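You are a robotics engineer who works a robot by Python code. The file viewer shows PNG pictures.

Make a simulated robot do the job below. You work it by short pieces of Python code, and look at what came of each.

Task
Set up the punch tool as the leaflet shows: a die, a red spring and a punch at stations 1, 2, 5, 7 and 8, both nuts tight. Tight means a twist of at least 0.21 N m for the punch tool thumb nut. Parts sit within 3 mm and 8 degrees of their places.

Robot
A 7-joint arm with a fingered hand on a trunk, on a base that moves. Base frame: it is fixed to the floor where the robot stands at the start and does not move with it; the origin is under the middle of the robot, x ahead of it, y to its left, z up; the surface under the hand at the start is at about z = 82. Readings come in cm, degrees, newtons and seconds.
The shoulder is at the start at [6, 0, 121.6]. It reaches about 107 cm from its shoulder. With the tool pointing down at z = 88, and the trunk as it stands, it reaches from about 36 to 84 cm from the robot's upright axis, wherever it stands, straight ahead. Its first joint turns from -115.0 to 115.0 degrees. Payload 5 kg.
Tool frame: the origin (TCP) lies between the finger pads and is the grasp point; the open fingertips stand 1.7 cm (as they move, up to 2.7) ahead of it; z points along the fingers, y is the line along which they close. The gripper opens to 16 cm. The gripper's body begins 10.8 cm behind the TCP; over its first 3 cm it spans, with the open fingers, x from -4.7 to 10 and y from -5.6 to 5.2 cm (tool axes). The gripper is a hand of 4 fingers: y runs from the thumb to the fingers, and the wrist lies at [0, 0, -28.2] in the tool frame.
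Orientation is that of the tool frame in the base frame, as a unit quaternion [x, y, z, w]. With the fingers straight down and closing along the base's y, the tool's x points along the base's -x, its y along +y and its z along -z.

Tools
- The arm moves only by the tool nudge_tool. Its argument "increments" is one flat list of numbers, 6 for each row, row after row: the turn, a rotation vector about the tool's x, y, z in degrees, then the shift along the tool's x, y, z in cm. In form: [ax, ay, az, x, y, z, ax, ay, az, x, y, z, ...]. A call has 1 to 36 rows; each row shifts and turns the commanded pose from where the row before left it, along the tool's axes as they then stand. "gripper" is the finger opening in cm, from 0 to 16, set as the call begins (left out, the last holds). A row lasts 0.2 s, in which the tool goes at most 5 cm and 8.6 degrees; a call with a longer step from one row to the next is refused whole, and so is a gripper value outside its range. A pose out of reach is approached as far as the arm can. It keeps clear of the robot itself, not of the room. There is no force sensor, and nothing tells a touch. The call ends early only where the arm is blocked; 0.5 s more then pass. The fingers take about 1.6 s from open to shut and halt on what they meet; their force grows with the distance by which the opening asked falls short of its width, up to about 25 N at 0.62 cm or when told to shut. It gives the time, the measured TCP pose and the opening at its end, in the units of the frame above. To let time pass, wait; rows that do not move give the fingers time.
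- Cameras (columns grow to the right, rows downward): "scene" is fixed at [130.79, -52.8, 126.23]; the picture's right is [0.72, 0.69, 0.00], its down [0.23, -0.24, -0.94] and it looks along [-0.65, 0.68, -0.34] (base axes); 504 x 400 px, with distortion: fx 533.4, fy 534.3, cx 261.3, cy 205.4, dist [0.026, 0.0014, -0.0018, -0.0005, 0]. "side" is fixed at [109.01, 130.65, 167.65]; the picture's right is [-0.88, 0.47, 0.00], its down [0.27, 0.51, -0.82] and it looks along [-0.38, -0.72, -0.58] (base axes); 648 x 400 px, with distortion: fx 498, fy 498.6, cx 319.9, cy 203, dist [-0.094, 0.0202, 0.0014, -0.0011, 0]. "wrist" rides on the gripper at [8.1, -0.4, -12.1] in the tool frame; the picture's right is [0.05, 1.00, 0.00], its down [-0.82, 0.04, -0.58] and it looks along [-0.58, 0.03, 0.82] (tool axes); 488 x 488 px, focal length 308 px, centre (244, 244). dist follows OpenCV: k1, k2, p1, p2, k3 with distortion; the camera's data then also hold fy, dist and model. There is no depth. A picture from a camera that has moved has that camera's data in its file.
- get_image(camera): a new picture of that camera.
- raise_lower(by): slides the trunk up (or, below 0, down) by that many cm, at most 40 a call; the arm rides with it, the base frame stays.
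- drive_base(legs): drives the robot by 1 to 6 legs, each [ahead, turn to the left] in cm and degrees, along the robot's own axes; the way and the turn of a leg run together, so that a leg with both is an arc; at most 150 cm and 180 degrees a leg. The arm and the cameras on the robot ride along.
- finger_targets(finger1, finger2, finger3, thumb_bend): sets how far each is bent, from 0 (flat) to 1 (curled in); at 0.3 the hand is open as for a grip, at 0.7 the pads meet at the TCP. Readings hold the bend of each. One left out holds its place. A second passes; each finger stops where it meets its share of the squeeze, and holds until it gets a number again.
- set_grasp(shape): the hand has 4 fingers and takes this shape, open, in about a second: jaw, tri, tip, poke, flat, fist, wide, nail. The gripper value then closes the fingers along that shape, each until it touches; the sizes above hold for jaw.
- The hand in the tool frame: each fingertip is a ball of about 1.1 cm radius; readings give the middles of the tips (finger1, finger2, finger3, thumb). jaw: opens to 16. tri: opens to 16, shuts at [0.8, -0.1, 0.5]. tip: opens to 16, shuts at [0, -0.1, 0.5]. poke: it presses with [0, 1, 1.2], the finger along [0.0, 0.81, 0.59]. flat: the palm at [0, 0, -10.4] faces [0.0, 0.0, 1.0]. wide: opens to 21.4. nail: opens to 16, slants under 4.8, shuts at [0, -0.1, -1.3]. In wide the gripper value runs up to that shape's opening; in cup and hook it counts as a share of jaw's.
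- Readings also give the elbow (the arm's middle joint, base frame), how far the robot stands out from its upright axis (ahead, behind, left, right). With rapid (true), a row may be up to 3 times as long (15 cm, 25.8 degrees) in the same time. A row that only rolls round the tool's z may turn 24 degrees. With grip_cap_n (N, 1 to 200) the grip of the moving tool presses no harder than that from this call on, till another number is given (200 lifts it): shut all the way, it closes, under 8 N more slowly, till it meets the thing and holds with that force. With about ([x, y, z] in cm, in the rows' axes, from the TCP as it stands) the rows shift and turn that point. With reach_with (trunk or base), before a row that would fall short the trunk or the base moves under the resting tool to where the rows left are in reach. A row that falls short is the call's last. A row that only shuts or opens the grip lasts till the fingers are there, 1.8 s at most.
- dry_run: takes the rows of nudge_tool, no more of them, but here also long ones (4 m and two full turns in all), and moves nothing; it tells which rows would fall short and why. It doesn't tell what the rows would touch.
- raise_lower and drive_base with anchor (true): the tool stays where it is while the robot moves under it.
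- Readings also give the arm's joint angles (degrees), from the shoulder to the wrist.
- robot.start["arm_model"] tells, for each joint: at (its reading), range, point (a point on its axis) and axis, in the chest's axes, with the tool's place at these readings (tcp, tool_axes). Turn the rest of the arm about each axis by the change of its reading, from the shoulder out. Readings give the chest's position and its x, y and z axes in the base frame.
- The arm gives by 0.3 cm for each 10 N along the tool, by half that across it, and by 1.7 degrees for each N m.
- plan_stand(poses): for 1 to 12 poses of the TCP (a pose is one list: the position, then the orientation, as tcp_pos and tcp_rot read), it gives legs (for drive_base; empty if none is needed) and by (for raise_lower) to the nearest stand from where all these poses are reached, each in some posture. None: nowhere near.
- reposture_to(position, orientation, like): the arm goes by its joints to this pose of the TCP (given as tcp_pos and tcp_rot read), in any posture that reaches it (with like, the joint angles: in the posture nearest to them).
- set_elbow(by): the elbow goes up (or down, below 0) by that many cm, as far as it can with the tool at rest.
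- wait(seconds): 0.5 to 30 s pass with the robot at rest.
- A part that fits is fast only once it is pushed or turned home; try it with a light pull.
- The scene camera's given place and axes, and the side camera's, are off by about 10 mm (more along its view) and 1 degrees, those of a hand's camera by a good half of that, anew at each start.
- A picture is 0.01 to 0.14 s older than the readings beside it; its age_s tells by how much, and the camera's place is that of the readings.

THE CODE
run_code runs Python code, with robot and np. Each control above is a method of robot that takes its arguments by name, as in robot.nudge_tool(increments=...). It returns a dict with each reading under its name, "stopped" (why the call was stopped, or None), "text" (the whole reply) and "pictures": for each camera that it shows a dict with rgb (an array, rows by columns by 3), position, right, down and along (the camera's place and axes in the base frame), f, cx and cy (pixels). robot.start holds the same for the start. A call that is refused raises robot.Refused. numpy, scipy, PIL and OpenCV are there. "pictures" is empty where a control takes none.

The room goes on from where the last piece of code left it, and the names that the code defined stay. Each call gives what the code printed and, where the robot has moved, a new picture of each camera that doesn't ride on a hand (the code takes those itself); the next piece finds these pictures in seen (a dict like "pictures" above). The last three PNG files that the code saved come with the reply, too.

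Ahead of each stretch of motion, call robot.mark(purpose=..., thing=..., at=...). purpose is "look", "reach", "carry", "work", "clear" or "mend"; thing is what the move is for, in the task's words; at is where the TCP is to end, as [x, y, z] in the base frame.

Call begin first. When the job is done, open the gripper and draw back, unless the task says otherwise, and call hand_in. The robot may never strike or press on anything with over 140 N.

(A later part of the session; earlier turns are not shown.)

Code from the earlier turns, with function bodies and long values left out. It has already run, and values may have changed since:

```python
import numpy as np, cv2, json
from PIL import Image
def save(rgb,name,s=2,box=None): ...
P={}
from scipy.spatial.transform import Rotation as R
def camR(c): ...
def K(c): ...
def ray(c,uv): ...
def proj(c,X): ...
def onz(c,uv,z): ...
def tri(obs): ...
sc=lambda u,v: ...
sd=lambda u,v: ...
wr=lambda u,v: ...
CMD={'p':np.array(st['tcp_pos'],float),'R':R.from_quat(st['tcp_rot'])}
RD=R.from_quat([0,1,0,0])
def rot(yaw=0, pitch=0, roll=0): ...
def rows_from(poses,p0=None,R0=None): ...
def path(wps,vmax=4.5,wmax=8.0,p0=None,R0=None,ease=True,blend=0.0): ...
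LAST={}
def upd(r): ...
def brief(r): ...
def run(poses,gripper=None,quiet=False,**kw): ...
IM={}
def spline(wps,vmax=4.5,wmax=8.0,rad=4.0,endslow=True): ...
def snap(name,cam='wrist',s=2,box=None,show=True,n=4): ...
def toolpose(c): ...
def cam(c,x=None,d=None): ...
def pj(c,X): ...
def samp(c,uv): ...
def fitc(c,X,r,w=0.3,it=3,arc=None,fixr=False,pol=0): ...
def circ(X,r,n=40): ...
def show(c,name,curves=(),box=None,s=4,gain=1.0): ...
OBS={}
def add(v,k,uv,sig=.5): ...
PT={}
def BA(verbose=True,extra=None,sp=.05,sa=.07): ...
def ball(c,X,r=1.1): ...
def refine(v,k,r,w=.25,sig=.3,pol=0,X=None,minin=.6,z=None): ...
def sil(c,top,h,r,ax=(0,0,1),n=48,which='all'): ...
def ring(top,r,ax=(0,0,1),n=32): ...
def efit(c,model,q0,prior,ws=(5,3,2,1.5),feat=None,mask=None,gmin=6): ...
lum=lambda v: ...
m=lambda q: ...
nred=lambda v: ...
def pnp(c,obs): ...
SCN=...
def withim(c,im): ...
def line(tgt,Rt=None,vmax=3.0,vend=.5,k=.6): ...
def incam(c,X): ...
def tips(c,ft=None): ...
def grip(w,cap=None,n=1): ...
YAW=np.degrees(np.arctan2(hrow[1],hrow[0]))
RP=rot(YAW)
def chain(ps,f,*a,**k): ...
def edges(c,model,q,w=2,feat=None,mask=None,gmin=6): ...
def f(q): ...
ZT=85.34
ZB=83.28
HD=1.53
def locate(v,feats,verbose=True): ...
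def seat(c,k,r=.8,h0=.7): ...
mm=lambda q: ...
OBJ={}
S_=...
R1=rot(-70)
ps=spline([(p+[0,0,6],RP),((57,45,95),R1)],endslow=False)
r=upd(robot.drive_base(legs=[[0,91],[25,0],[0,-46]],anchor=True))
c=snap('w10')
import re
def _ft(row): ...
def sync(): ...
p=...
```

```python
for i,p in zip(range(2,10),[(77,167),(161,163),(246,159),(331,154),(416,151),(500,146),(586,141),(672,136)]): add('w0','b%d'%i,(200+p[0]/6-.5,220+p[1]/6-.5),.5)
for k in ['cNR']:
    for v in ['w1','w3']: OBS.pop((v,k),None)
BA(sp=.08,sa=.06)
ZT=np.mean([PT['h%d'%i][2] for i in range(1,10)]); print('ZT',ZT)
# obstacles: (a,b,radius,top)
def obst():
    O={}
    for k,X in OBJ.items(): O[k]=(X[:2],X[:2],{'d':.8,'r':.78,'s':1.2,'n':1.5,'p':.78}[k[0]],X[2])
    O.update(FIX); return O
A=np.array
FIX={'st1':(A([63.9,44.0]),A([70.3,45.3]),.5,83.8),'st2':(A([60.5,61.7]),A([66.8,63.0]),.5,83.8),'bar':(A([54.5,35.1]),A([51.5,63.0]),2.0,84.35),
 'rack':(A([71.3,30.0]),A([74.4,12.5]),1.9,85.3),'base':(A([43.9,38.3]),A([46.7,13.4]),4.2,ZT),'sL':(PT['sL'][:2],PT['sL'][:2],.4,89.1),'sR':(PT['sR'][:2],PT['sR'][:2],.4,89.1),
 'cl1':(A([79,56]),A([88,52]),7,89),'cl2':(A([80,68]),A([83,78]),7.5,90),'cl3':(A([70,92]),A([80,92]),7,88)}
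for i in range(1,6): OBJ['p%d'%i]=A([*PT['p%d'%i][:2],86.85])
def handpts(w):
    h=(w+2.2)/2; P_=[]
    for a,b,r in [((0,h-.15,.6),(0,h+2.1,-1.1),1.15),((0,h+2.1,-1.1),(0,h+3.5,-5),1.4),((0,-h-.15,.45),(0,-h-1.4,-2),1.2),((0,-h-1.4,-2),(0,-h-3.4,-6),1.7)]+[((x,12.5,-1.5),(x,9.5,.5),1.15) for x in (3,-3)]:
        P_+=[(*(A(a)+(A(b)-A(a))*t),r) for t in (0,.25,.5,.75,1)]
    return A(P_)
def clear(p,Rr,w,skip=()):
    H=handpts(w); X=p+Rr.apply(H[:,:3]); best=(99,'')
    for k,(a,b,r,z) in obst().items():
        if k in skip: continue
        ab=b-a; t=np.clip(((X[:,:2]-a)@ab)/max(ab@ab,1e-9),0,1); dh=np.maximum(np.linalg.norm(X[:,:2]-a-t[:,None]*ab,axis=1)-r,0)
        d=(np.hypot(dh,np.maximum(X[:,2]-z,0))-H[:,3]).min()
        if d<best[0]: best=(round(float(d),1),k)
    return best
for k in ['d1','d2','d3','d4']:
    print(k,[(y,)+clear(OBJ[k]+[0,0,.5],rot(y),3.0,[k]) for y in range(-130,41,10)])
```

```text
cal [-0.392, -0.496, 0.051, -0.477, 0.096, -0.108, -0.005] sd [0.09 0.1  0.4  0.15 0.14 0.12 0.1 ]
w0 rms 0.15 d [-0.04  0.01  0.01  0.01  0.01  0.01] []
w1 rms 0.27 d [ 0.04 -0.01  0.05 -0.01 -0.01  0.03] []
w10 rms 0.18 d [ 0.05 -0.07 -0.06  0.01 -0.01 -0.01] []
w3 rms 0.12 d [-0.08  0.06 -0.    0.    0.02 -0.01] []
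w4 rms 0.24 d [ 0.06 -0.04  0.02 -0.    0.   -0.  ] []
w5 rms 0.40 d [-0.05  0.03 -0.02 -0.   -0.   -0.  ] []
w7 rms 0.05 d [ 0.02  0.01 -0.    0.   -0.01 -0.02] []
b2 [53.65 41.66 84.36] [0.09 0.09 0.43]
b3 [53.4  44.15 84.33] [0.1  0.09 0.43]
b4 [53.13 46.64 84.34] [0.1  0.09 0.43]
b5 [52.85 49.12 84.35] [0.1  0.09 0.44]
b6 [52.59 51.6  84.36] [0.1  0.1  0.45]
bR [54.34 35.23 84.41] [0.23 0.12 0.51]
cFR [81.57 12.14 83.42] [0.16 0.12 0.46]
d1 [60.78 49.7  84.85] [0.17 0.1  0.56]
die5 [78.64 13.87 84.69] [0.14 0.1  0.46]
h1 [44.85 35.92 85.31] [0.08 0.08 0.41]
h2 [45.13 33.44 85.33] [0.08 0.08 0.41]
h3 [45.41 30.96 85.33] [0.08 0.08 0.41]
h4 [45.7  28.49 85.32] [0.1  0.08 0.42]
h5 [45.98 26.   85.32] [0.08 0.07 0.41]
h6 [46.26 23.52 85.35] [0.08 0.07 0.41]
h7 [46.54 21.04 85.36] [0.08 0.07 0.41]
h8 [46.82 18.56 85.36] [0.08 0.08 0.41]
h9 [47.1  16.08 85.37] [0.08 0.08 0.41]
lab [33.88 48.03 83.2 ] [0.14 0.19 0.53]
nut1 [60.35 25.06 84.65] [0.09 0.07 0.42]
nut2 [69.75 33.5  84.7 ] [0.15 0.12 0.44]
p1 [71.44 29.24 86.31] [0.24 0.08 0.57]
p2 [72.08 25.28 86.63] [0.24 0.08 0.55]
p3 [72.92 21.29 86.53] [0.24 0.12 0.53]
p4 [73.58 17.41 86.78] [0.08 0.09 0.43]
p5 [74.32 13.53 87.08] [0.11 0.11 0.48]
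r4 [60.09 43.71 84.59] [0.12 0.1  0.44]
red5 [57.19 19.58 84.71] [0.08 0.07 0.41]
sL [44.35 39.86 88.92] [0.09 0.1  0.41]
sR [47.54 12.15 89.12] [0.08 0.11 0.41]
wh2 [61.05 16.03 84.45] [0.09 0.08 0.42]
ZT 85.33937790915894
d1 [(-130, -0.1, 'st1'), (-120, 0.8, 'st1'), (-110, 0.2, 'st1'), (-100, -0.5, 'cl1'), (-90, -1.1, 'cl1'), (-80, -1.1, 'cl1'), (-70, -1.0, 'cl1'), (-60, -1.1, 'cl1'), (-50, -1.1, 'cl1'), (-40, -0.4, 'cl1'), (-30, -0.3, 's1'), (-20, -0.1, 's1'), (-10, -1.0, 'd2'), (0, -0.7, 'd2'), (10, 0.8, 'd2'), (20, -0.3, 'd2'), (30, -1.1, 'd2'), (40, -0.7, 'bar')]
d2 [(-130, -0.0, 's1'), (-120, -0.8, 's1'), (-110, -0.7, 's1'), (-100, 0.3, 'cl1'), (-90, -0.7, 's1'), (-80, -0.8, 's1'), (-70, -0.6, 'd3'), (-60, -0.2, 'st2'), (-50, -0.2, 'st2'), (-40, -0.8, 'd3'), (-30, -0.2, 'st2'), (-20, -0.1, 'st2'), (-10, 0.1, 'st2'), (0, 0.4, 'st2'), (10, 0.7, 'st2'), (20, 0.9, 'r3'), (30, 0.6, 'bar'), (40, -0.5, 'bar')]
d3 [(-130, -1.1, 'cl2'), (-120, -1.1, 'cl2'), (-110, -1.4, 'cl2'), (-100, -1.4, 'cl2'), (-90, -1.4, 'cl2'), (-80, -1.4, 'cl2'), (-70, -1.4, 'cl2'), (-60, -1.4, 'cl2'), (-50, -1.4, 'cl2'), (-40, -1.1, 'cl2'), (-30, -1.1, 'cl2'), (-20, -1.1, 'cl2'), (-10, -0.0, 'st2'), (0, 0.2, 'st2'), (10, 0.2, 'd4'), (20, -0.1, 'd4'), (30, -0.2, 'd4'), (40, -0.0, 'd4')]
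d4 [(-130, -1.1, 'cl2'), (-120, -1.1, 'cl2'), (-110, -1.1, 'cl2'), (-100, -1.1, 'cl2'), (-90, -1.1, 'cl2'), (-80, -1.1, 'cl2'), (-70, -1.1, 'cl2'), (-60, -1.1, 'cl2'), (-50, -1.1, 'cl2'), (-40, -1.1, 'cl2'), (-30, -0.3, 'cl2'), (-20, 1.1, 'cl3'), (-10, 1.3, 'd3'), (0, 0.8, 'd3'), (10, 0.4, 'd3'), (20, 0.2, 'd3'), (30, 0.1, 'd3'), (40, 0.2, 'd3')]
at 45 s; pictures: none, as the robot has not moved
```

```python
OBJ['d1'][:2]=PT['d1'][:2]; OBJ['r4'][:2]=PT['r4'][:2]; OBJ['r5'][:2]=PT['red5'][:2]; OBJ['n2']=PT['nut2']
for k in ['d2','d3','d4','r1','r2','r3','s1']: OBJ[k][:2]+=[-.15,.05]
def handpts(w,relaxed=False):
    h=(w+2.2)/2; P_=[]
    for a,b,r in [((0,h-.15,.6),(0,h+2.1,-1.1),1.15),((0,h+2.1,-1.1),(0,h+3.5,-5),1.4),((0,-h-.15,.45),(0,-h-1.4,-2),1.2),((0,-h-1.4,-2),(0,-h-3.4,-6),1.7)]+[((x,12.5,-1.5),(x,9.5,.5) if HREL else (x,11.7,-.85),1.15) for x in (3,-3)]+[((x,12.5,-1.5),(x,8.5,-6),1.3) for x in (3,-3)]:
        P_+=[(*(A(a)+(A(b)-A(a))*t),r) for t in (0,.25,.5,.75,1)]
    return A(P_)
HREL=False
c=cam('w0'); print([onz(c,wr(*p),85)[:2] for p in [(460,690),(520,665),(570,642),(602,660),(610,655),(650,642),(695,636),(770,660),(778,660),(805,640)]])
FIX.update(cl1=(A([80.5,56]),A([86,51]),7,88),cl2=(A([80,69]),A([82,78]),7.5,89))
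for k in ['d1','d2','d3','d4']:
    print(k,[(y,)+clear(OBJ[k]+[0,0,.5],rot(y),2.8,[k]) for y in range(-150,41,10)])
c=cam('w10'); q,i=efit(c,lambda q:sil(c,[q[0],q[1],ZB+1.6],1.6,q[2]),[60.8,49.7,.78],[1,1,.1],feat=lum); print(q,i)
```

```text
[array([80.17, 45.5 ]), array([75.55, 51.9 ]), array([71.6 , 56.86]), array([74.33, 60.71]), array([73.47, 61.44]), array([71.22, 65.32]), array([70.08, 69.86]), array([73.51, 78.99]), array([73.47, 79.86]), array([70.17, 81.68])]
d1 [(-150, 1.6, 'st1'), (-140, 1.7, 'st1'), (-130, 1.5, 'st1'), (-120, 1.9, 'st1'), (-110, 1.9, 'st1'), (-100, 0.5, 'cl1'), (-90, -0.4, 'cl1'), (-80, -0.3, 'cl1'), (-70, 0.2, 'cl1'), (-60, -0.4, 'cl1'), (-50, -0.1, 'cl1'), (-40, 0.8, 's1'), (-30, 0.6, 's1'), (-20, 0.8, 's1'), (-10, 0.7, 'd2'), (0, 0.5, 'd2'), (10, 1.2, 'st2'), (20, 0.6, 'd2'), (30, 0.5, 'd2'), (40, 0.7, 'bar')]
d2 [(-150, 0.5, 'd1'), (-140, 1.6, 'd1'), (-130, 1.7, 's1'), (-120, 0.7, 's1'), (-110, 0.7, 's1'), (-100, 0.8, 'st2'), (-90, 0.4, 'st2'), (-80, 0.1, 'st2'), (-70, -0.1, 'st2'), (-60, -0.2, 'st2'), (-50, -0.2, 'st2'), (-40, -0.2, 'st2'), (-30, -0.2, 'st2'), (-20, -0.1, 'st2'), (-10, 0.2, 'st2'), (0, 0.5, 'st2'), (10, 0.8, 'st2'), (20, 1.2, 'st2'), (30, 1.5, 'st2'), (40, 1.7, 'bar')]
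d3 [(-150, -1.3, 'cl1'), (-140, -1.3, 'cl1'), (-130, -1.3, 'cl1'), (-120, -1.3, 'cl1'), (-110, -1.3, 'cl1'), (-100, -1.3, 'cl1'), (-90, -1.4, 'cl2'), (-80, -1.4, 'cl2'), (-70, -1.4, 'cl2'), (-60, -1.4, 'cl2'), (-50, -1.3, 'cl2'), (-40, -1.3, 'cl2'), (-30, -1.3, 'cl2'), (-20, -1.3, 'cl2'), (-10, -0.4, 'cl2'), (0, 0.2, 'st2'), (10, 0.3, 'd4'), (20, -0.0, 'd4'), (30, -0.1, 'd4'), (40, 0.0, 'd4')]
d4 [(-150, -0.5, 'cl1'), (-140, -1.3, 'cl2'), (-130, -1.3, 'cl2'), (-120, -1.3, 'cl2'), (-110, -1.3, 'cl2'), (-100, -1.3, 'cl2'), (-90, -1.3, 'cl2'), (-80, -1.3, 'cl2'), (-70, -1.3, 'cl2'), (-60, -1.3, 'cl2'), (-50, -1.3, 'cl2'), (-40, -1.3, 'cl2'), (-30, -1.2, 'cl2'), (-20, 0.9, 'cl2'), (-10, 1.3, 'd3'), (0, 0.9, 'cl3'), (10, 0.5, 'd3'), (20, 0.2, 'd3'), (30, 0.2, 'd3'), (40, 0.3, 'd3')]
[60.82 49.67  0.77] {'med': 0.12, 'n': 64, 'of': 64, 'sd': array([0.01, 0.  , 0.  ])}
at 45 s; pictures: none, as the robot has not moved
```

```python
HD=1.6; NV=[10]
def view(show_=False,free=True):
    NV[0]+=1; v='w%d'%NV[0]; c=snap(v,show=show_); p,Rt=toolpose(c); e=CMD['p']-p
    c['d']=np.r_[(.65*e if free and np.linalg.norm(e)<.5 else 0*e),0,0,0]
    print(v,'cmd-meas',e,(CMD['R']*Rt.inv()).as_rotvec(degrees=True)); return v
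def fitpart(c,X,h,r,feat=lum,ws=(7,4,2,1.5),mask=None):
    mm=lambda q:sil(c,[q[0],q[1],X[2]],h,q[2])
    q,i=efit(c,mm,[X[0],X[1],r],[1,1,.02],feat=feat,ws=ws,mask=mask); print('fit',q,i['med'],i['n']); return A([q[0],q[1],X[2]]),mm(q)[0]
def hover(k,yaw,dz,via=(),w=2.8,up=3.6,off=(0,-.08,0)):
    Rg=rot(yaw); t=OBJ[k]+[0,0,dz+up]-Rg.apply(off)
    ps=spline(list(via)+[(t+[0,0,1.5],Rg),(t,Rg)],rad=3)
    return run(ps,gripper=w)
def descend(k,X,c,dz,off=(0,-.08,0)):
    want=X+[0,0,dz]-CMD['R'].apply(off); d=want-c['tp']; print('down by',d,'clear',clear(want,CMD['R'],LAST['gripper_width'],[k]))
    return run(line(CMD['p']+d))
BOX=(170,130,340,280)
OBJ['d1']=A([60.82,49.67,ZB+HD])
for k in ['d2','d3','d4']: OBJ[k][2]=ZB+HD
hover('d1',-115,.35); v=view(); c=cam(v); X,cv=fitpart(c,OBJ['d1'],HD,.785); a=show(c,None,[cv]+tips(c),BOX,4,1.5)
assert np.linalg.norm(X-OBJ['d1'])<.5
OBJ['d1']=X; descend('d1',X,c,.35); v=view(); c=cam(v); X,cv=fitpart(c,X,HD,.79); HELD=incam(c,X); print('in tool',HELD)
Image.fromarray(np.hstack([a,show(c,None,[cv]+tips(c),BOX,4,1.5)])).save('a.png'); sync()
```

```text
t 47.0 tcp [60.93, 49.74, 88.89] rpy [   0.06    0.1  -114.91] w 2.83 stopped None J [13.1, 51.4, -20.5, 88.9, 9.7, 51.2, 14.6]
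w11 cmd-meas [-0.16  0.04 -0.06] [0.05 0.04 0.1 ]
fit [60.82 49.67  0.79] 9 0
down by [-0.06  0.01 -3.62] clear (2.2, 'bar')
t 48.2 tcp [60.8, 49.71, 85.16] rpy [  -0.06   -0.1  -114.91] w 2.83 stopped None J [14.0, 55.1, -19.2, 88.1, 11.8, 47.7, 15.0]
w12 cmd-meas [0.05 0.01 0.15] [ 0.19 -0.04  0.15]
fit [60.82 49.67  0.79] 9 0
in tool [ 0.02 -0.01  0.27]
sync [-0.03 -0.01  0.01] [ 0.03 -0.01 -0.03]
at 48 s; pictures: scene, side, a.png
```

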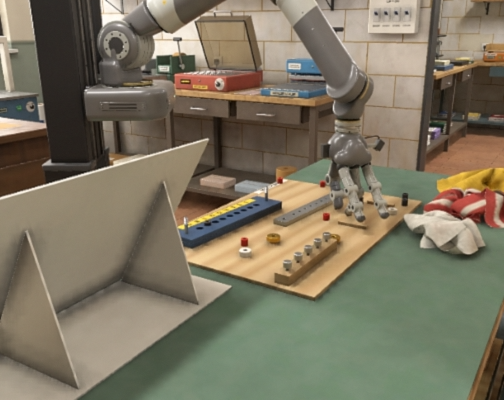

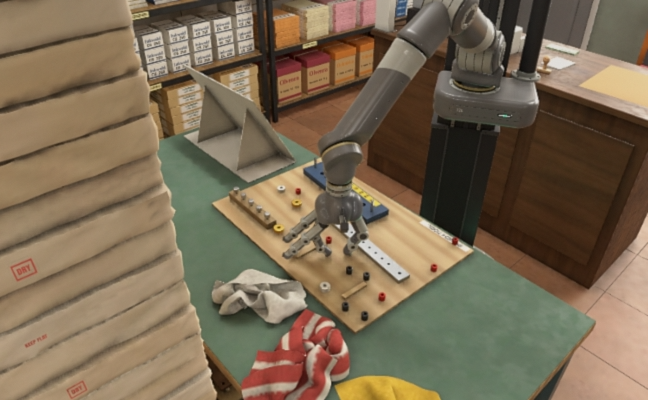

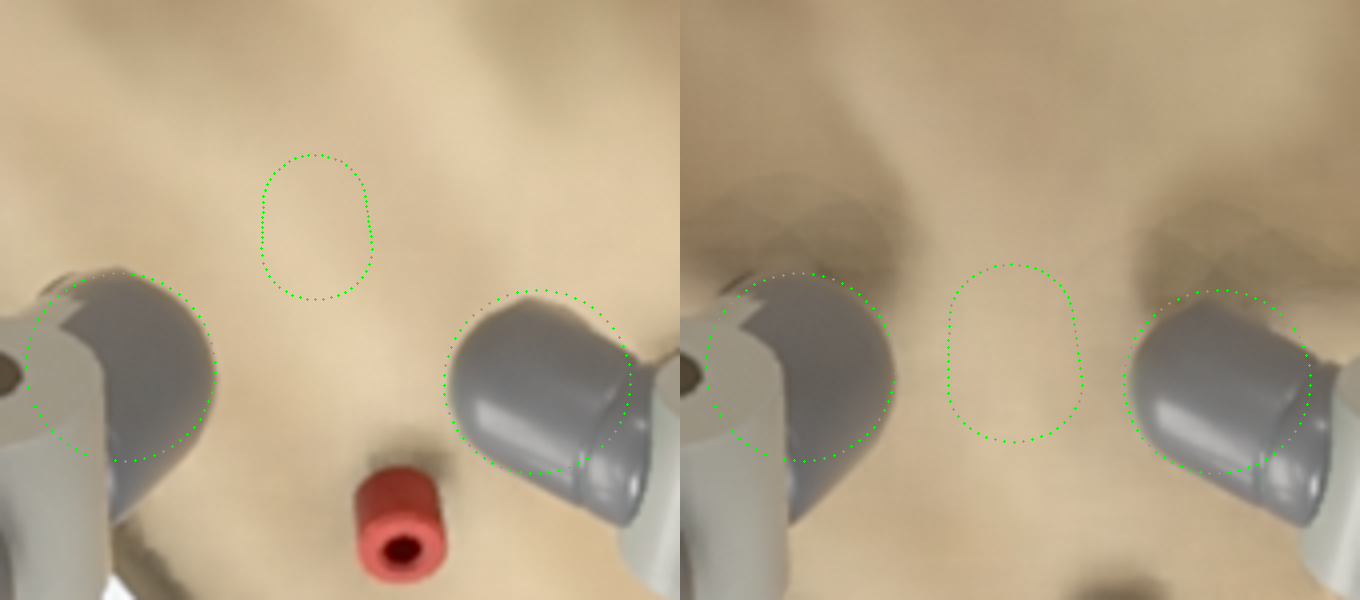

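```python
Image.fromarray(np.hstack([show(cam('w11'),None,[],None,2,1.2),show(cam('w12'),None,[],None,2,1.2)])).save('a.png')
sdn=snap('sd12','side',5,(260,190,480,335),n=6)
scn=snap('sc12','scene',6,(250,160,430,260),n=6)
X,e=tri([(withim(S_,sdn),(348.3,270.5)),(withim(SCN,scn),(340,200))]); print(onz(S_,(348.3,270.5),84.1))
```

```text
[61.67 56.37 84.1 ]
at 48 s; pictures: a.png, sd12.png, sc12.png
```

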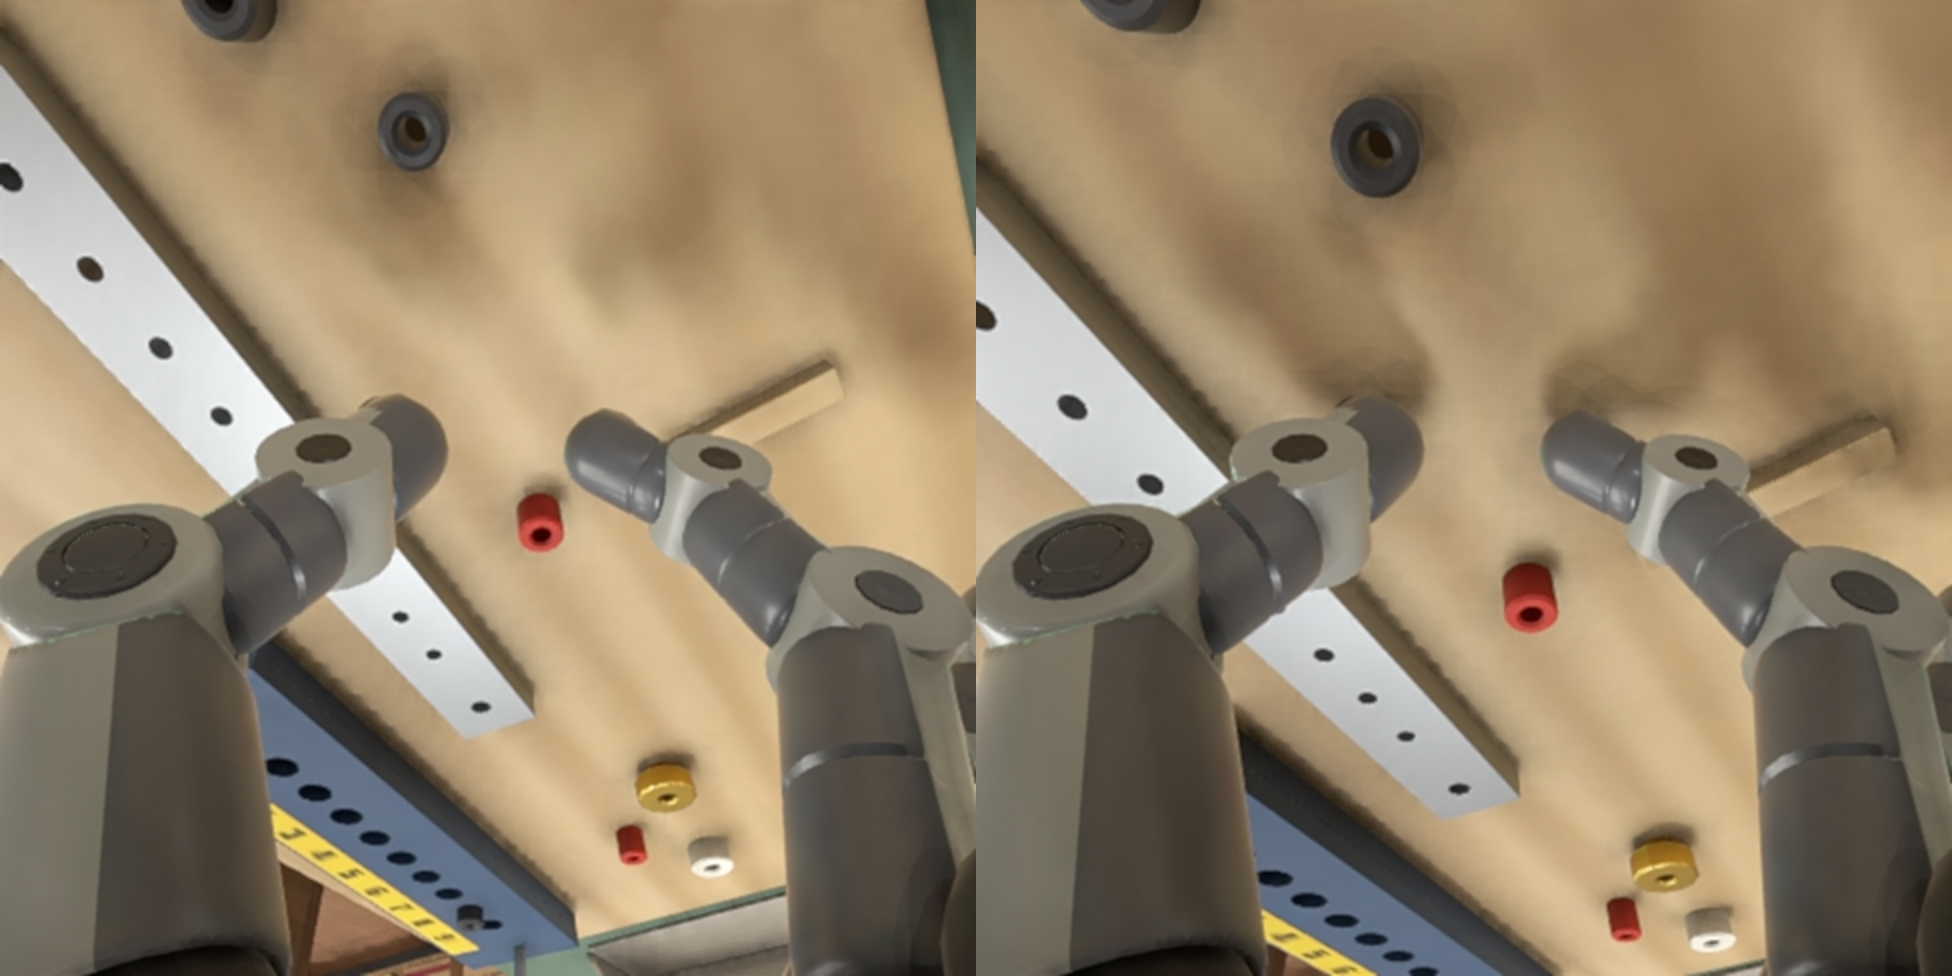

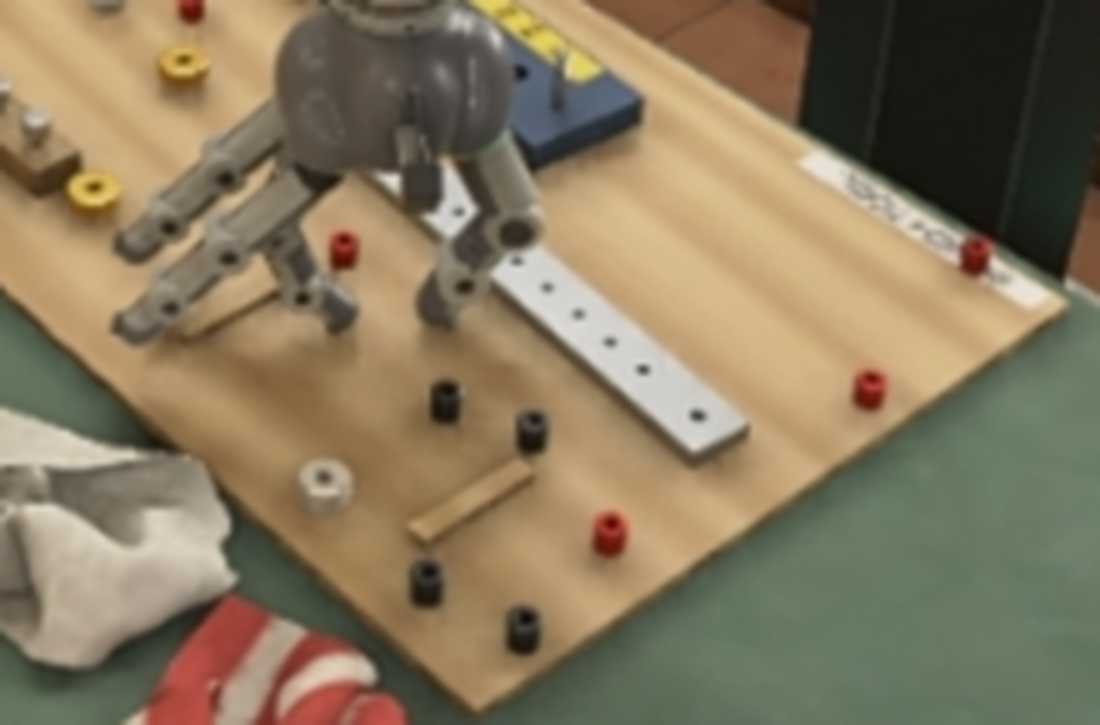

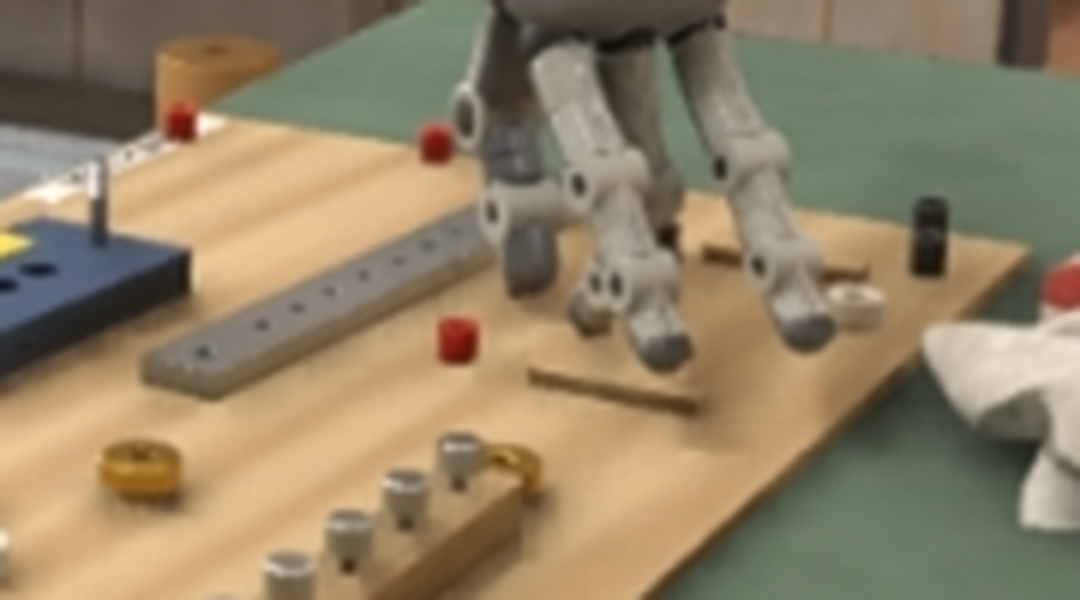

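```python
def fitpart(c,X,h,r,feat=lum,ws=(7,4,2,1.5),mask=None,nmin=40):
    mm=lambda q:sil(c,[q[0],q[1],X[2]],h,q[2])
    q,i=efit(c,mm,[X[0],X[1],r],[1,1,.02],feat=feat,ws=ws,mask=mask); print('fit',q,i['med'],i['n'])
    if i['n']<nmin or i['med']>.7:
        show(c,'fail.png',[mm(q)[0]],None,2,1.3); raise RuntimeError('part not found')
    return A([q[0],q[1],X[2]]),mm(q)[0]
for v,p in [('w11',(413,131)),('w12',(400,147))]:
    c=cam(v); X=onz(c,wr(*p),ZB+HD); Y,rr,md,inl=fitc(c,X,.79,.15,pol=1); print(Y,rr,inl)
OBJ['d1']=Y
print(onz(cam('w11'),wr(228,0),ZB+HD),OBJ['d2'])
print([(y,)+clear(OBJ['d1']+[0,0,.4],rot(y),2.8,['d1']) for y in range(-160,41,5)])
```

```text
[61.31 56.22 84.88] 0.7789438197437336 0.6944444444444444
[61.32 56.27 84.88] 0.7781058563658421 0.9027777777777778
[58.87 59.74 84.88] [58.74 60.01 84.88]
[(-160, -0.0, 'd2'), (-155, -0.1, 'd2'), (-150, -0.2, 'd2'), (-145, -0.2, 'd2'), (-140, -0.2, 'd2'), (-135, -0.1, 'd2'), (-130, -0.0, 'd2'), (-125, 0.2, 'cl1'), (-120, -0.7, 'cl1'), (-115, -1.3, 'cl1'), (-110, -1.3, 'cl1'), (-105, -1.3, 'cl1'), (-100, -1.3, 'cl1'), (-95, -1.3, 'cl1'), (-90, -1.1, 'cl1'), (-85, -1.3, 'cl1'), (-80, -1.3, 'cl1'), (-75, -1.3, 'cl1'), (-70, -1.3, 'cl1'), (-65, -1.1, 'cl1'), (-60, -0.4, 'cl1'), (-55, 0.2, 'd3'), (-50, 0.1, 'd3'), (-45, 0.1, 'd3'), (-40, 0.5, 'd3'), (-35, 1.0, 'd4'), (-30, 0.6, 'd3'), (-25, 0.1, 'd3'), (-20, 0.1, 'd3'), (-15, 0.2, 'd3'), (-10, 0.6, 'r3'), (-5, 0.4, 'r3'), (0, 0.4, 'r3'), (5, 0.5, 'd2'), (10, 0.2, 'd2'), (15, -0.0, 'd2'), (20, -0.2, 'd2'), (25, -0.4, 'd2'), (30, -0.4, 'd2'), (35, -0.4, 'd2'), (40, -0.4, 'd2')]
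at 48 s; pictures: none, as the robot has not moved
```

```python
robot.mark(purpose='mend',thing='die',at=[61.3,56.3,85.2])
def pickpose(k,yaw,dz,h,r,feat=lum,via=(),w=2.8,up=3.6,top=1.5):
    Rg=rot(yaw); t=OBJ[k]+[0,0,dz+up]-Rg.apply((0,-.08,0))
    run(spline(list(via)+([(t+[0,0,top],Rg)] if top else [])+[(t,Rg)],rad=3),gripper=w)
    v=view(); c=cam(v); X,cv=fitpart(c,OBJ[k],h,r,feat); a=show(c,None,[cv]+tips(c),BOX,4,1.5)
    assert np.linalg.norm(X-OBJ[k])<.7
    OBJ[k]=X; descend(k,X,c,dz); v=view(); c=cam(v); X,cv=fitpart(c,X,h,r,feat); H=incam(c,X); print('in tool',H)
    Image.fromarray(np.hstack([a,show(c,None,[cv]+tips(c),BOX,4,1.5)])).save('a.png'); return v,H
p=CMD['p']
vg,HELD=pickpose('d1',-35,.35,HD,.785,via=[(p+[0,0,4.5],CMD['R'])],top=.8)
```

```text
t 51.0 tcp [61.38, 56.2, 88.87] rpy [ -0.14   0.08 -34.69] w 2.83 stopped None J [21.1, 52.9, -1.5, 81.7, -12.3, 53.0, -45.9]
w13 cmd-meas [-0.15  0.02  0.02] [-0.02 -0.06 -0.28]
fit [61.23 56.36  0.76] 0.12 64
down by [-0.14  0.09 -3.59] clear (0.9, 'd4')
t 52.1 tcp [61.14, 56.39, 85.37] rpy [  0.     0.   -34.91] w 2.83 stopped None J [21.0, 56.3, -1.3, 81.2, -11.4, 49.6, -44.6]
w14 cmd-meas [-0.22  0.06 -0.13] [-0.02 -0.1  -0.07]
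fit [61.24 56.36  0.75] 0.24 62
in tool [ 0.02 -0.08  0.4 ]
at 52 s; pictures: scene, side, a.png
```

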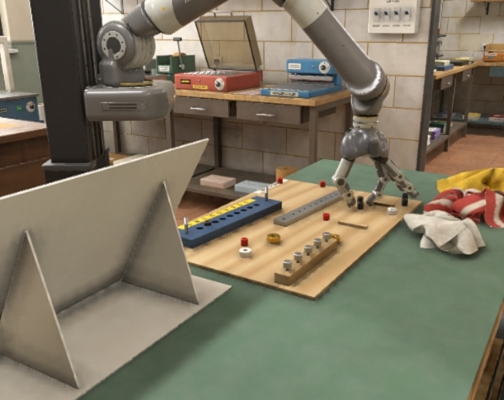

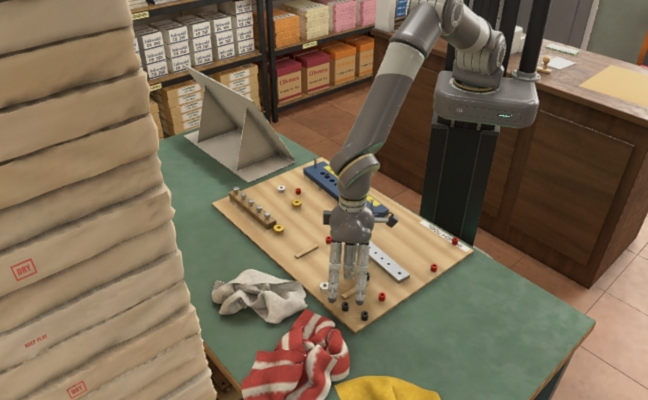

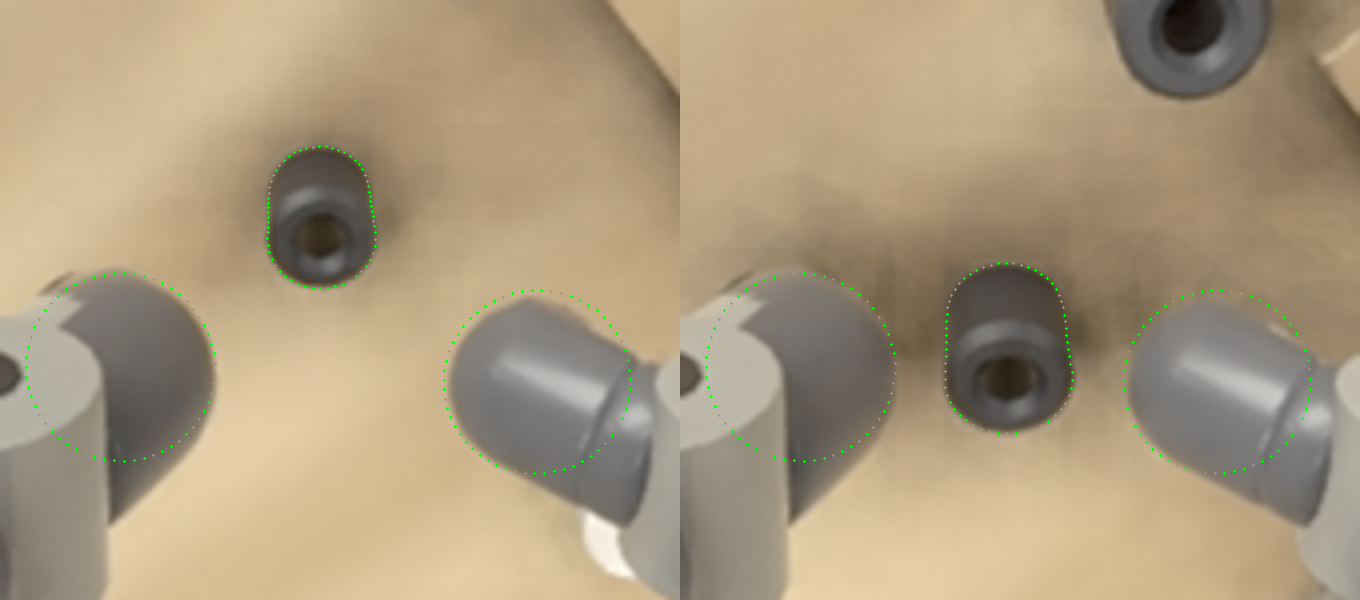

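```python
def carry(tgt,Rt,lift=6.,via=(),cap=7,side=None,top=3.,close=True):
    p=CMD['p'].copy(); Rg=CMD['R']; tgt=A(tgt,float)
    ps=([(p,Rg)] if close else [])+[(p+[0,0,.6],Rg),(p+[0,0,2.],Rg)]
    ps=chain(ps,spline,[(p+[0,0,lift],Rg)]+list(via)+[(tgt+[0,0,top]+(0 if side is None else A(side)),Rt),(tgt,Rt)],rad=3)
    return run(ps,gripper=0,grip_cap_n=cap) if close else run(ps)
POCK=lambda ks:[('h%d'%i,.825,1) for i in ks]
def holering(c,H,dz=.1,r=.31,w=.12):
    Y,rr,md,inl=fitc(c,c['tp']+c['tR'].apply(A(H)+[0,0,dz]),r,w,pol=1); return incam(c,Y)-[0,0,dz],round(rr,3),round(inl,2)
print(holering(cam(vg),HELD),holering(cam(vg),HELD,0,.47,.08))
k='h7'; tgt=A([*PT[k][:2],ZT+HD+.9])-RP.apply(HELD)
robot.mark(purpose='carry',thing='die',at=[float(tgt[0]),float(tgt[1]),87.1])
r=carry(tgt,RP,side=(.5,2,0)); print(r['fingertips']); del OBJ['d1']
v=view(); c=locate(v,POCK((4,5,6))+[('wh2',.41,1),('red5',.335,1),('sR',.3,-1)])
print(holering(c,HELD),holering(c,HELD,0,.47,.08))
show(c,'a.png',[circ(PT[k],.825),sil(c,c['tp']+c['tR'].apply(HELD+[0,0,.04]),1.52,.785)[0],circ(c['tp']+c['tR'].apply(HELD+[0,0,.1]),.31)],(200,140,310,270),7,2.2);
```

```text
(array([-0.01, -0.09,  0.4 ]), np.float64(0.319), 0.64) (array([-0.14, -0.06,  0.4 ]), np.float64(0.502), 0.83)
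t 56.2 tcp [46.67, 20.96, 88.22] rpy [  0.16  -0.01 -83.76] w 0.0 stopped None J [49.1, 35.2, -10.0, 122.3, 7.7, 27.2, -37.4]
[[3.0, 9.39, 0.47], [0.02, 0.69, 0.55], [-2.99, 9.38, 0.55], [-0.03, -1.26, 0.41]]
w15 cmd-meas [-0.2   0.01 -0.14] [ 0.01  0.19 -0.01]
locate ['h4', 'h5', 'h6', 'red5', 'sR'] [-0.07 -0.01  0.07 -0.01  0.03 -0.01] res 0.22
(array([ 0.03, -0.12,  0.4 ]), np.float64(0.308), 0.43) (array([-0.03,  0.02,  0.4 ]), np.float64(0.4), 0.46)
at 56 s; pictures: scene, side, a.png
```

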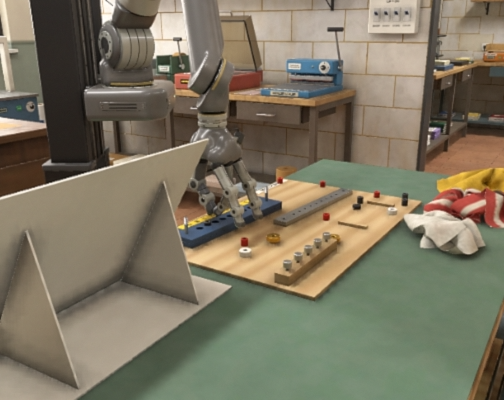

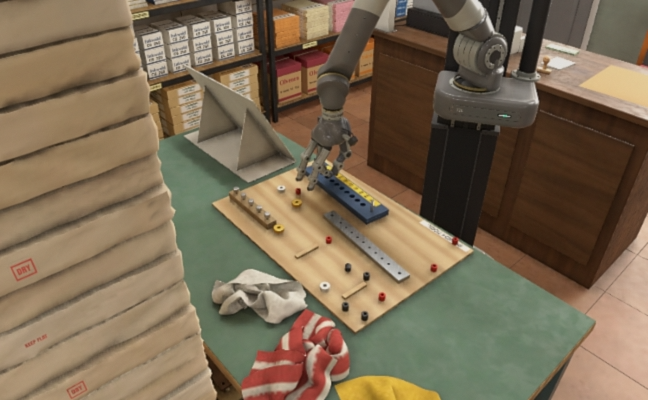

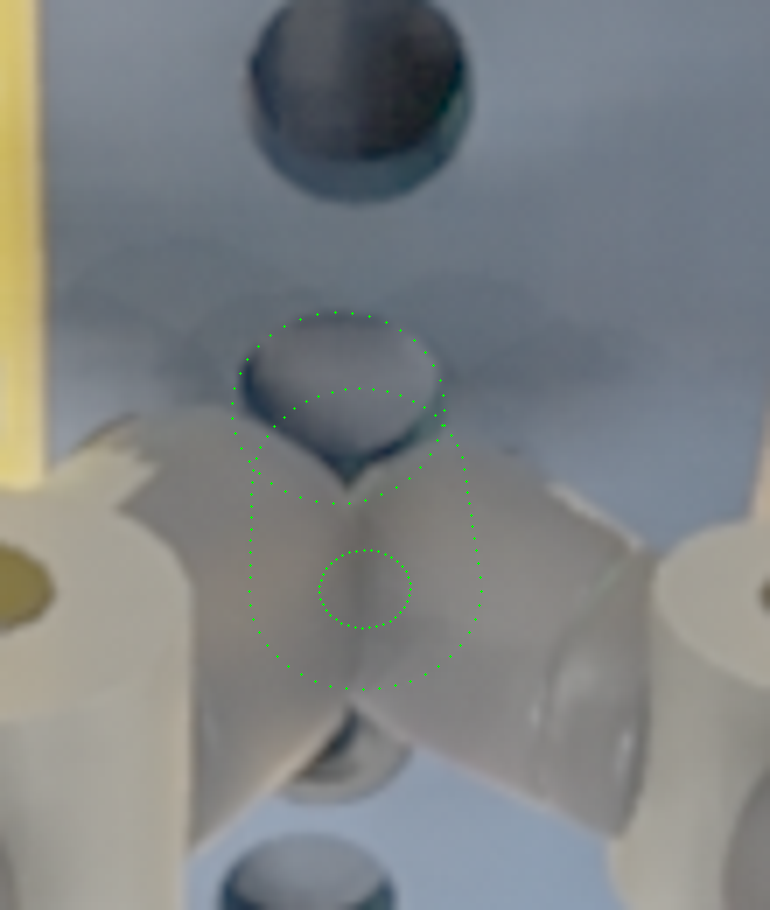

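```python
sdn=snap('sd15','side',8,(300,235,420,330),n=8)
scn=snap('sc15','scene',8,(300,175,420,235),n=8)
def blob(c,X,h,r,feat=lum):
    mm=lambda q:sil(c,[q[0],q[1],X[2]],h,r,n=24)
    uv=pj(c,X)[0]; im=feat(np.asarray(c['rgb'],float)); u0,v0=np.round(pj(c,A(X)-[0,0,h/2])[0]).astype(int); w=6
    pa=im[v0-w:v0+w+1,u0-w:u0+w+1]; th=(np.median(pa)+pa.min())/2; wt=np.clip(th-pa,0,None); yy,xx=np.mgrid[-w:w+1,-w:w+1]
    return onz(c,(u0+(wt*xx).sum()/wt.sum(),v0+(wt*yy).sum()/wt.sum()),X[2]-h/2)
for nm in ['sd12','sd15']:
    c=withim(S_,IM[nm]); print(nm,blob(c,A([61,55.8,84.88]),1.6,.8),blob(c,OBJ['d2'],1.6,.8))
```

```text
sd12 [61.62 56.36 84.08] [59.18 60.32 84.08]
sd15 [61.57 55.65 84.08] [59.11 60.29 84.08]
at 56 s; pictures: sd15.png, sc15.png
```

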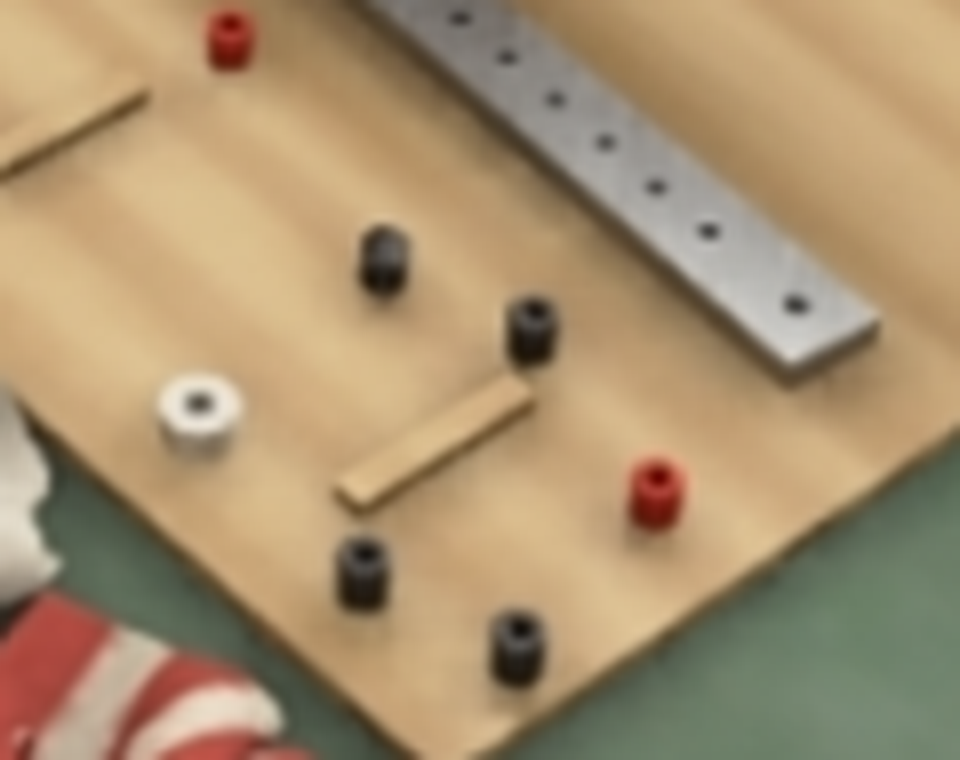

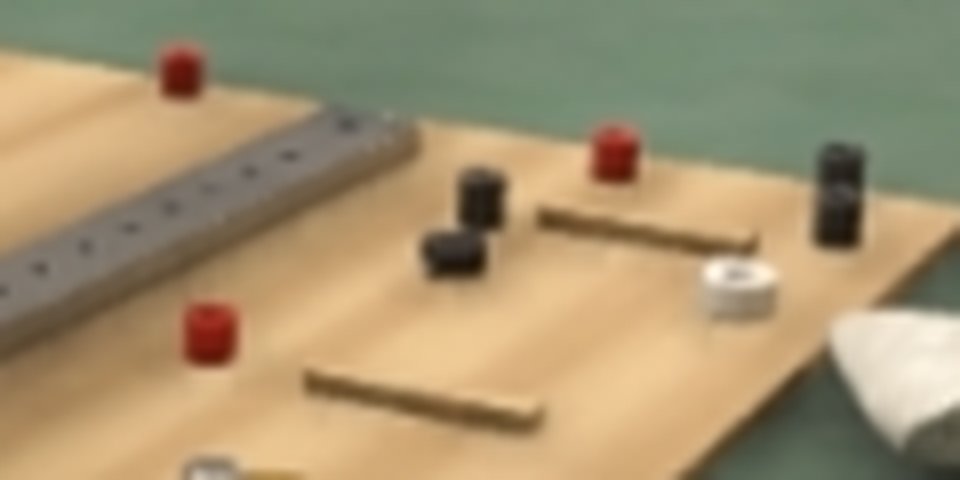

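```python
def rot2(yaw,pitch,roll=0): return R.from_euler('z',yaw,degrees=True)*R.from_euler('x',roll,degrees=True)*R.from_euler('y',-pitch,degrees=True)*RD
LY=A([61.2,55.65,ZB+.8])
Rk=rot2(-125,28,2); Rq=rot2(YAW,-62,0)
def dry(ps):
    out=[]; 
    t=robot.dry_run(increments=rows_from(ps))['text']; print(len(ps),t)
p=CMD['p']
ps=spline([(p+[1,2,5],RP),(LY+[0,0,8],Rk),(LY+[0,0,1],Rk)],endslow=False)
ps2=chain(ps,spline,[(LY+[0,0,10],Rk),(PT['h2']+[0,0,7],Rq),(PT['h2']+[0,0,1.5],Rq)],endslow=False)
dry(ps); dry(ps2)
```

```text
11 every row is in reach
fingertips at the last pose, as now bent (base frame): [[70.4, 52.2, 83.6], [61.6, 55.1, 84.6], [67.3, 47.9, 86.4], [60.2, 56.2, 84.7]]
27 every row is in reach
fingertips at the last pose, as now bent (base frame): [[54.3, 36.3, 89.3], [45.7, 34.0, 86.6], [54.6, 33.5, 84.0], [44.0, 33.6, 86.7]]
at 56 s; pictures: scene, side
```

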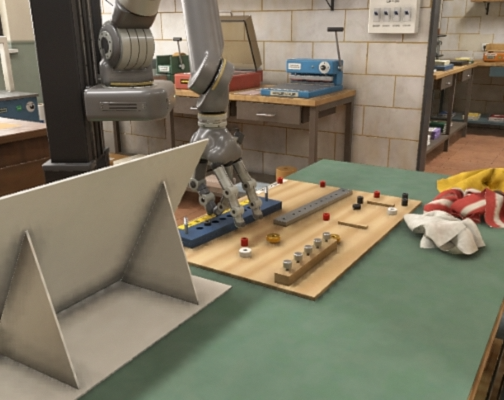

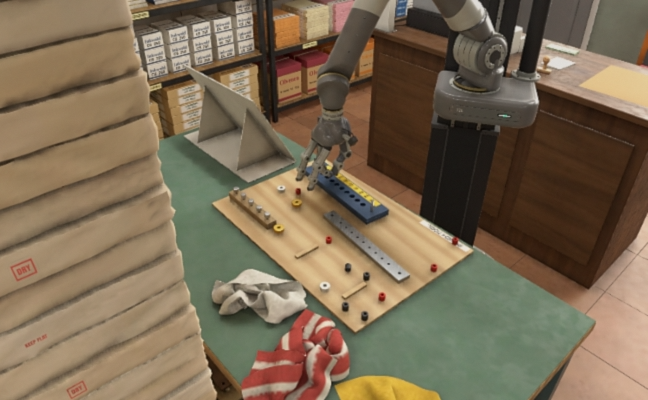

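```python
robot.mark(purpose='mend',thing='die',at=[61.4,55.9,84.9])
p=CMD['p']
r=run(spline([(p+[1,2,5],RP),(LY+[0,0,8.5],Rk),(LY+[0,0,5.5],Rk)]),gripper=3.0); print(r['fingertips'],r['elbow'])
v=view(True); c=cam(v)
```

```text
t 59.0 tcp [61.31, 55.61, 89.69] rpy [   2.14  -27.98 -125.92] w 2.86 stopped None J [5.9, 75.2, -28.8, 45.2, -20.2, 105.7, 24.7]
[[2.96, 12.47, -1.5], [0.04, 2.72, 0.71], [-3.01, 12.43, -1.53], [0.01, -2.81, 0.38]] [33.31, 53.48, 127.89]
w16 cmd-meas [-0.18  0.15 -0.2 ] [-0.04  0.08 -0.03]
at 59 s; pictures: scene, side, w16.png
```

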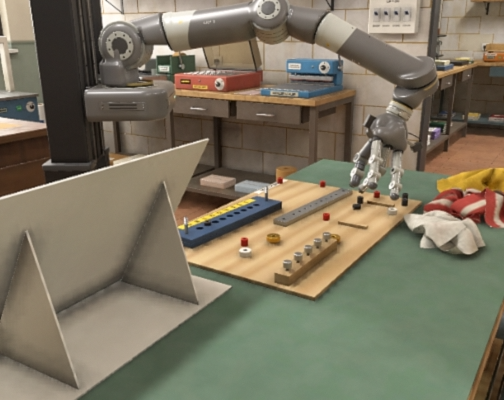

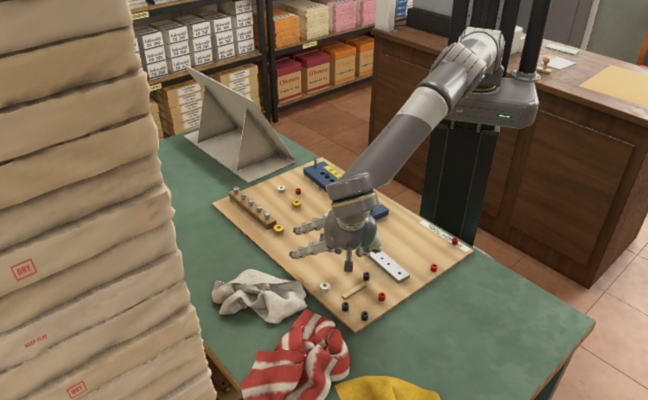

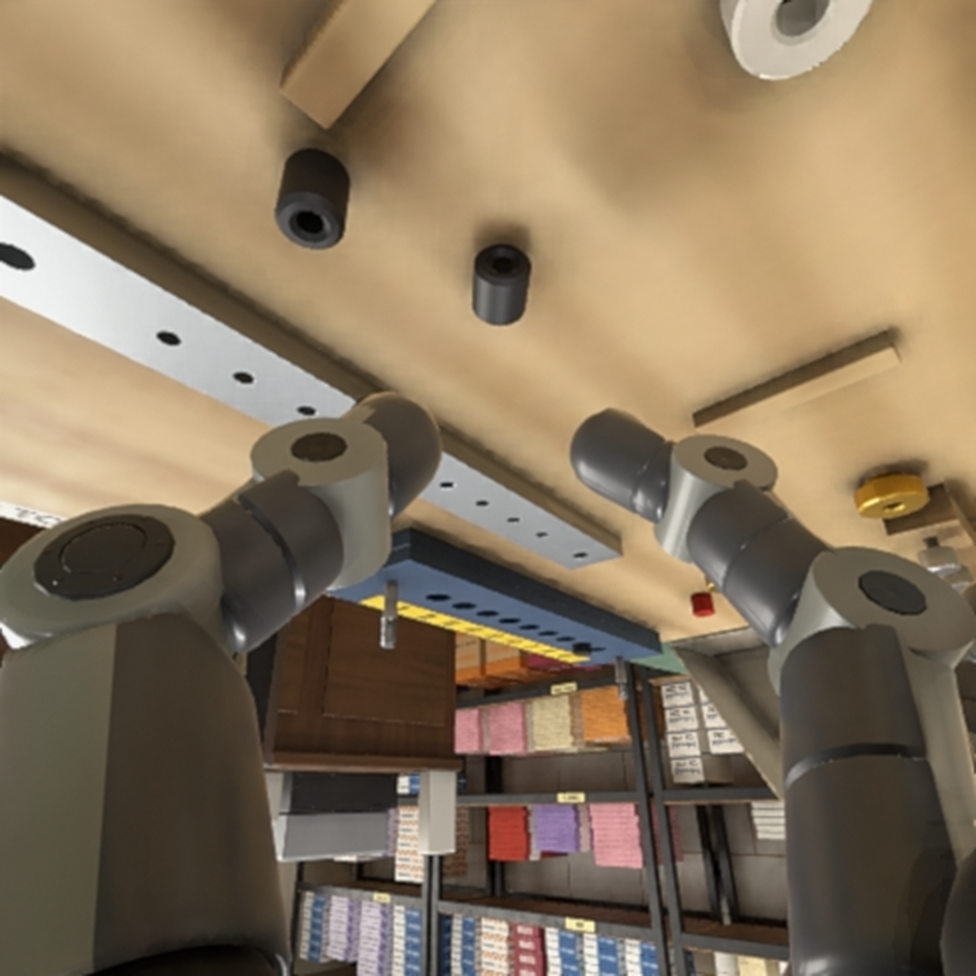

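```python
def lying(c,q):
    t=A([np.cos(np.radians(q[2])),np.sin(np.radians(q[2])),0]); return sil(c,A([q[0],q[1],ZB+.8])+t*q[3]/2,q[3],q[4],ax=t)
c=cam('w16')
X=onz(c,wr(501,284),ZB+.8); q,i=efit(c,lambda q:lying(c,q),[X[0],X[1],55,1.52,.785],[1,1,20,.1,.05],feat=lum,ws=(5,3,2,1.5)); print(q,i); QL=q
X2,cv2_=fitpart(c,OBJ['d2']-[0,0,.04],1.52,.785)
show(c,'a.png',[lying(c,q)[0],cv2_],(125,60,285,175),8,2.4)
print([(k,pj(c,PT[k])[0]*2) for k in ['b2','b3','bR','sL','nut2','h1']])
```

```text
[61.17 55.5  54.53  1.47  0.76] {'med': 0.12, 'n': 64, 'of': 64, 'sd': array([0.  , 0.01, 0.39, 0.02, 0.  ])}
fit [58.9  60.2   0.77] 0.12 64
[('b2', array([513.51, 522.49])), ('b3', array([482.53, 505.66])), ('bR', array([579.67, 557.59])), ('sL', array([388.2 , 645.51])), ('nut2', array([892.33, 509.51])), ('h1', array([438.29, 597.97]))]
at 59 s; pictures: a.png
```

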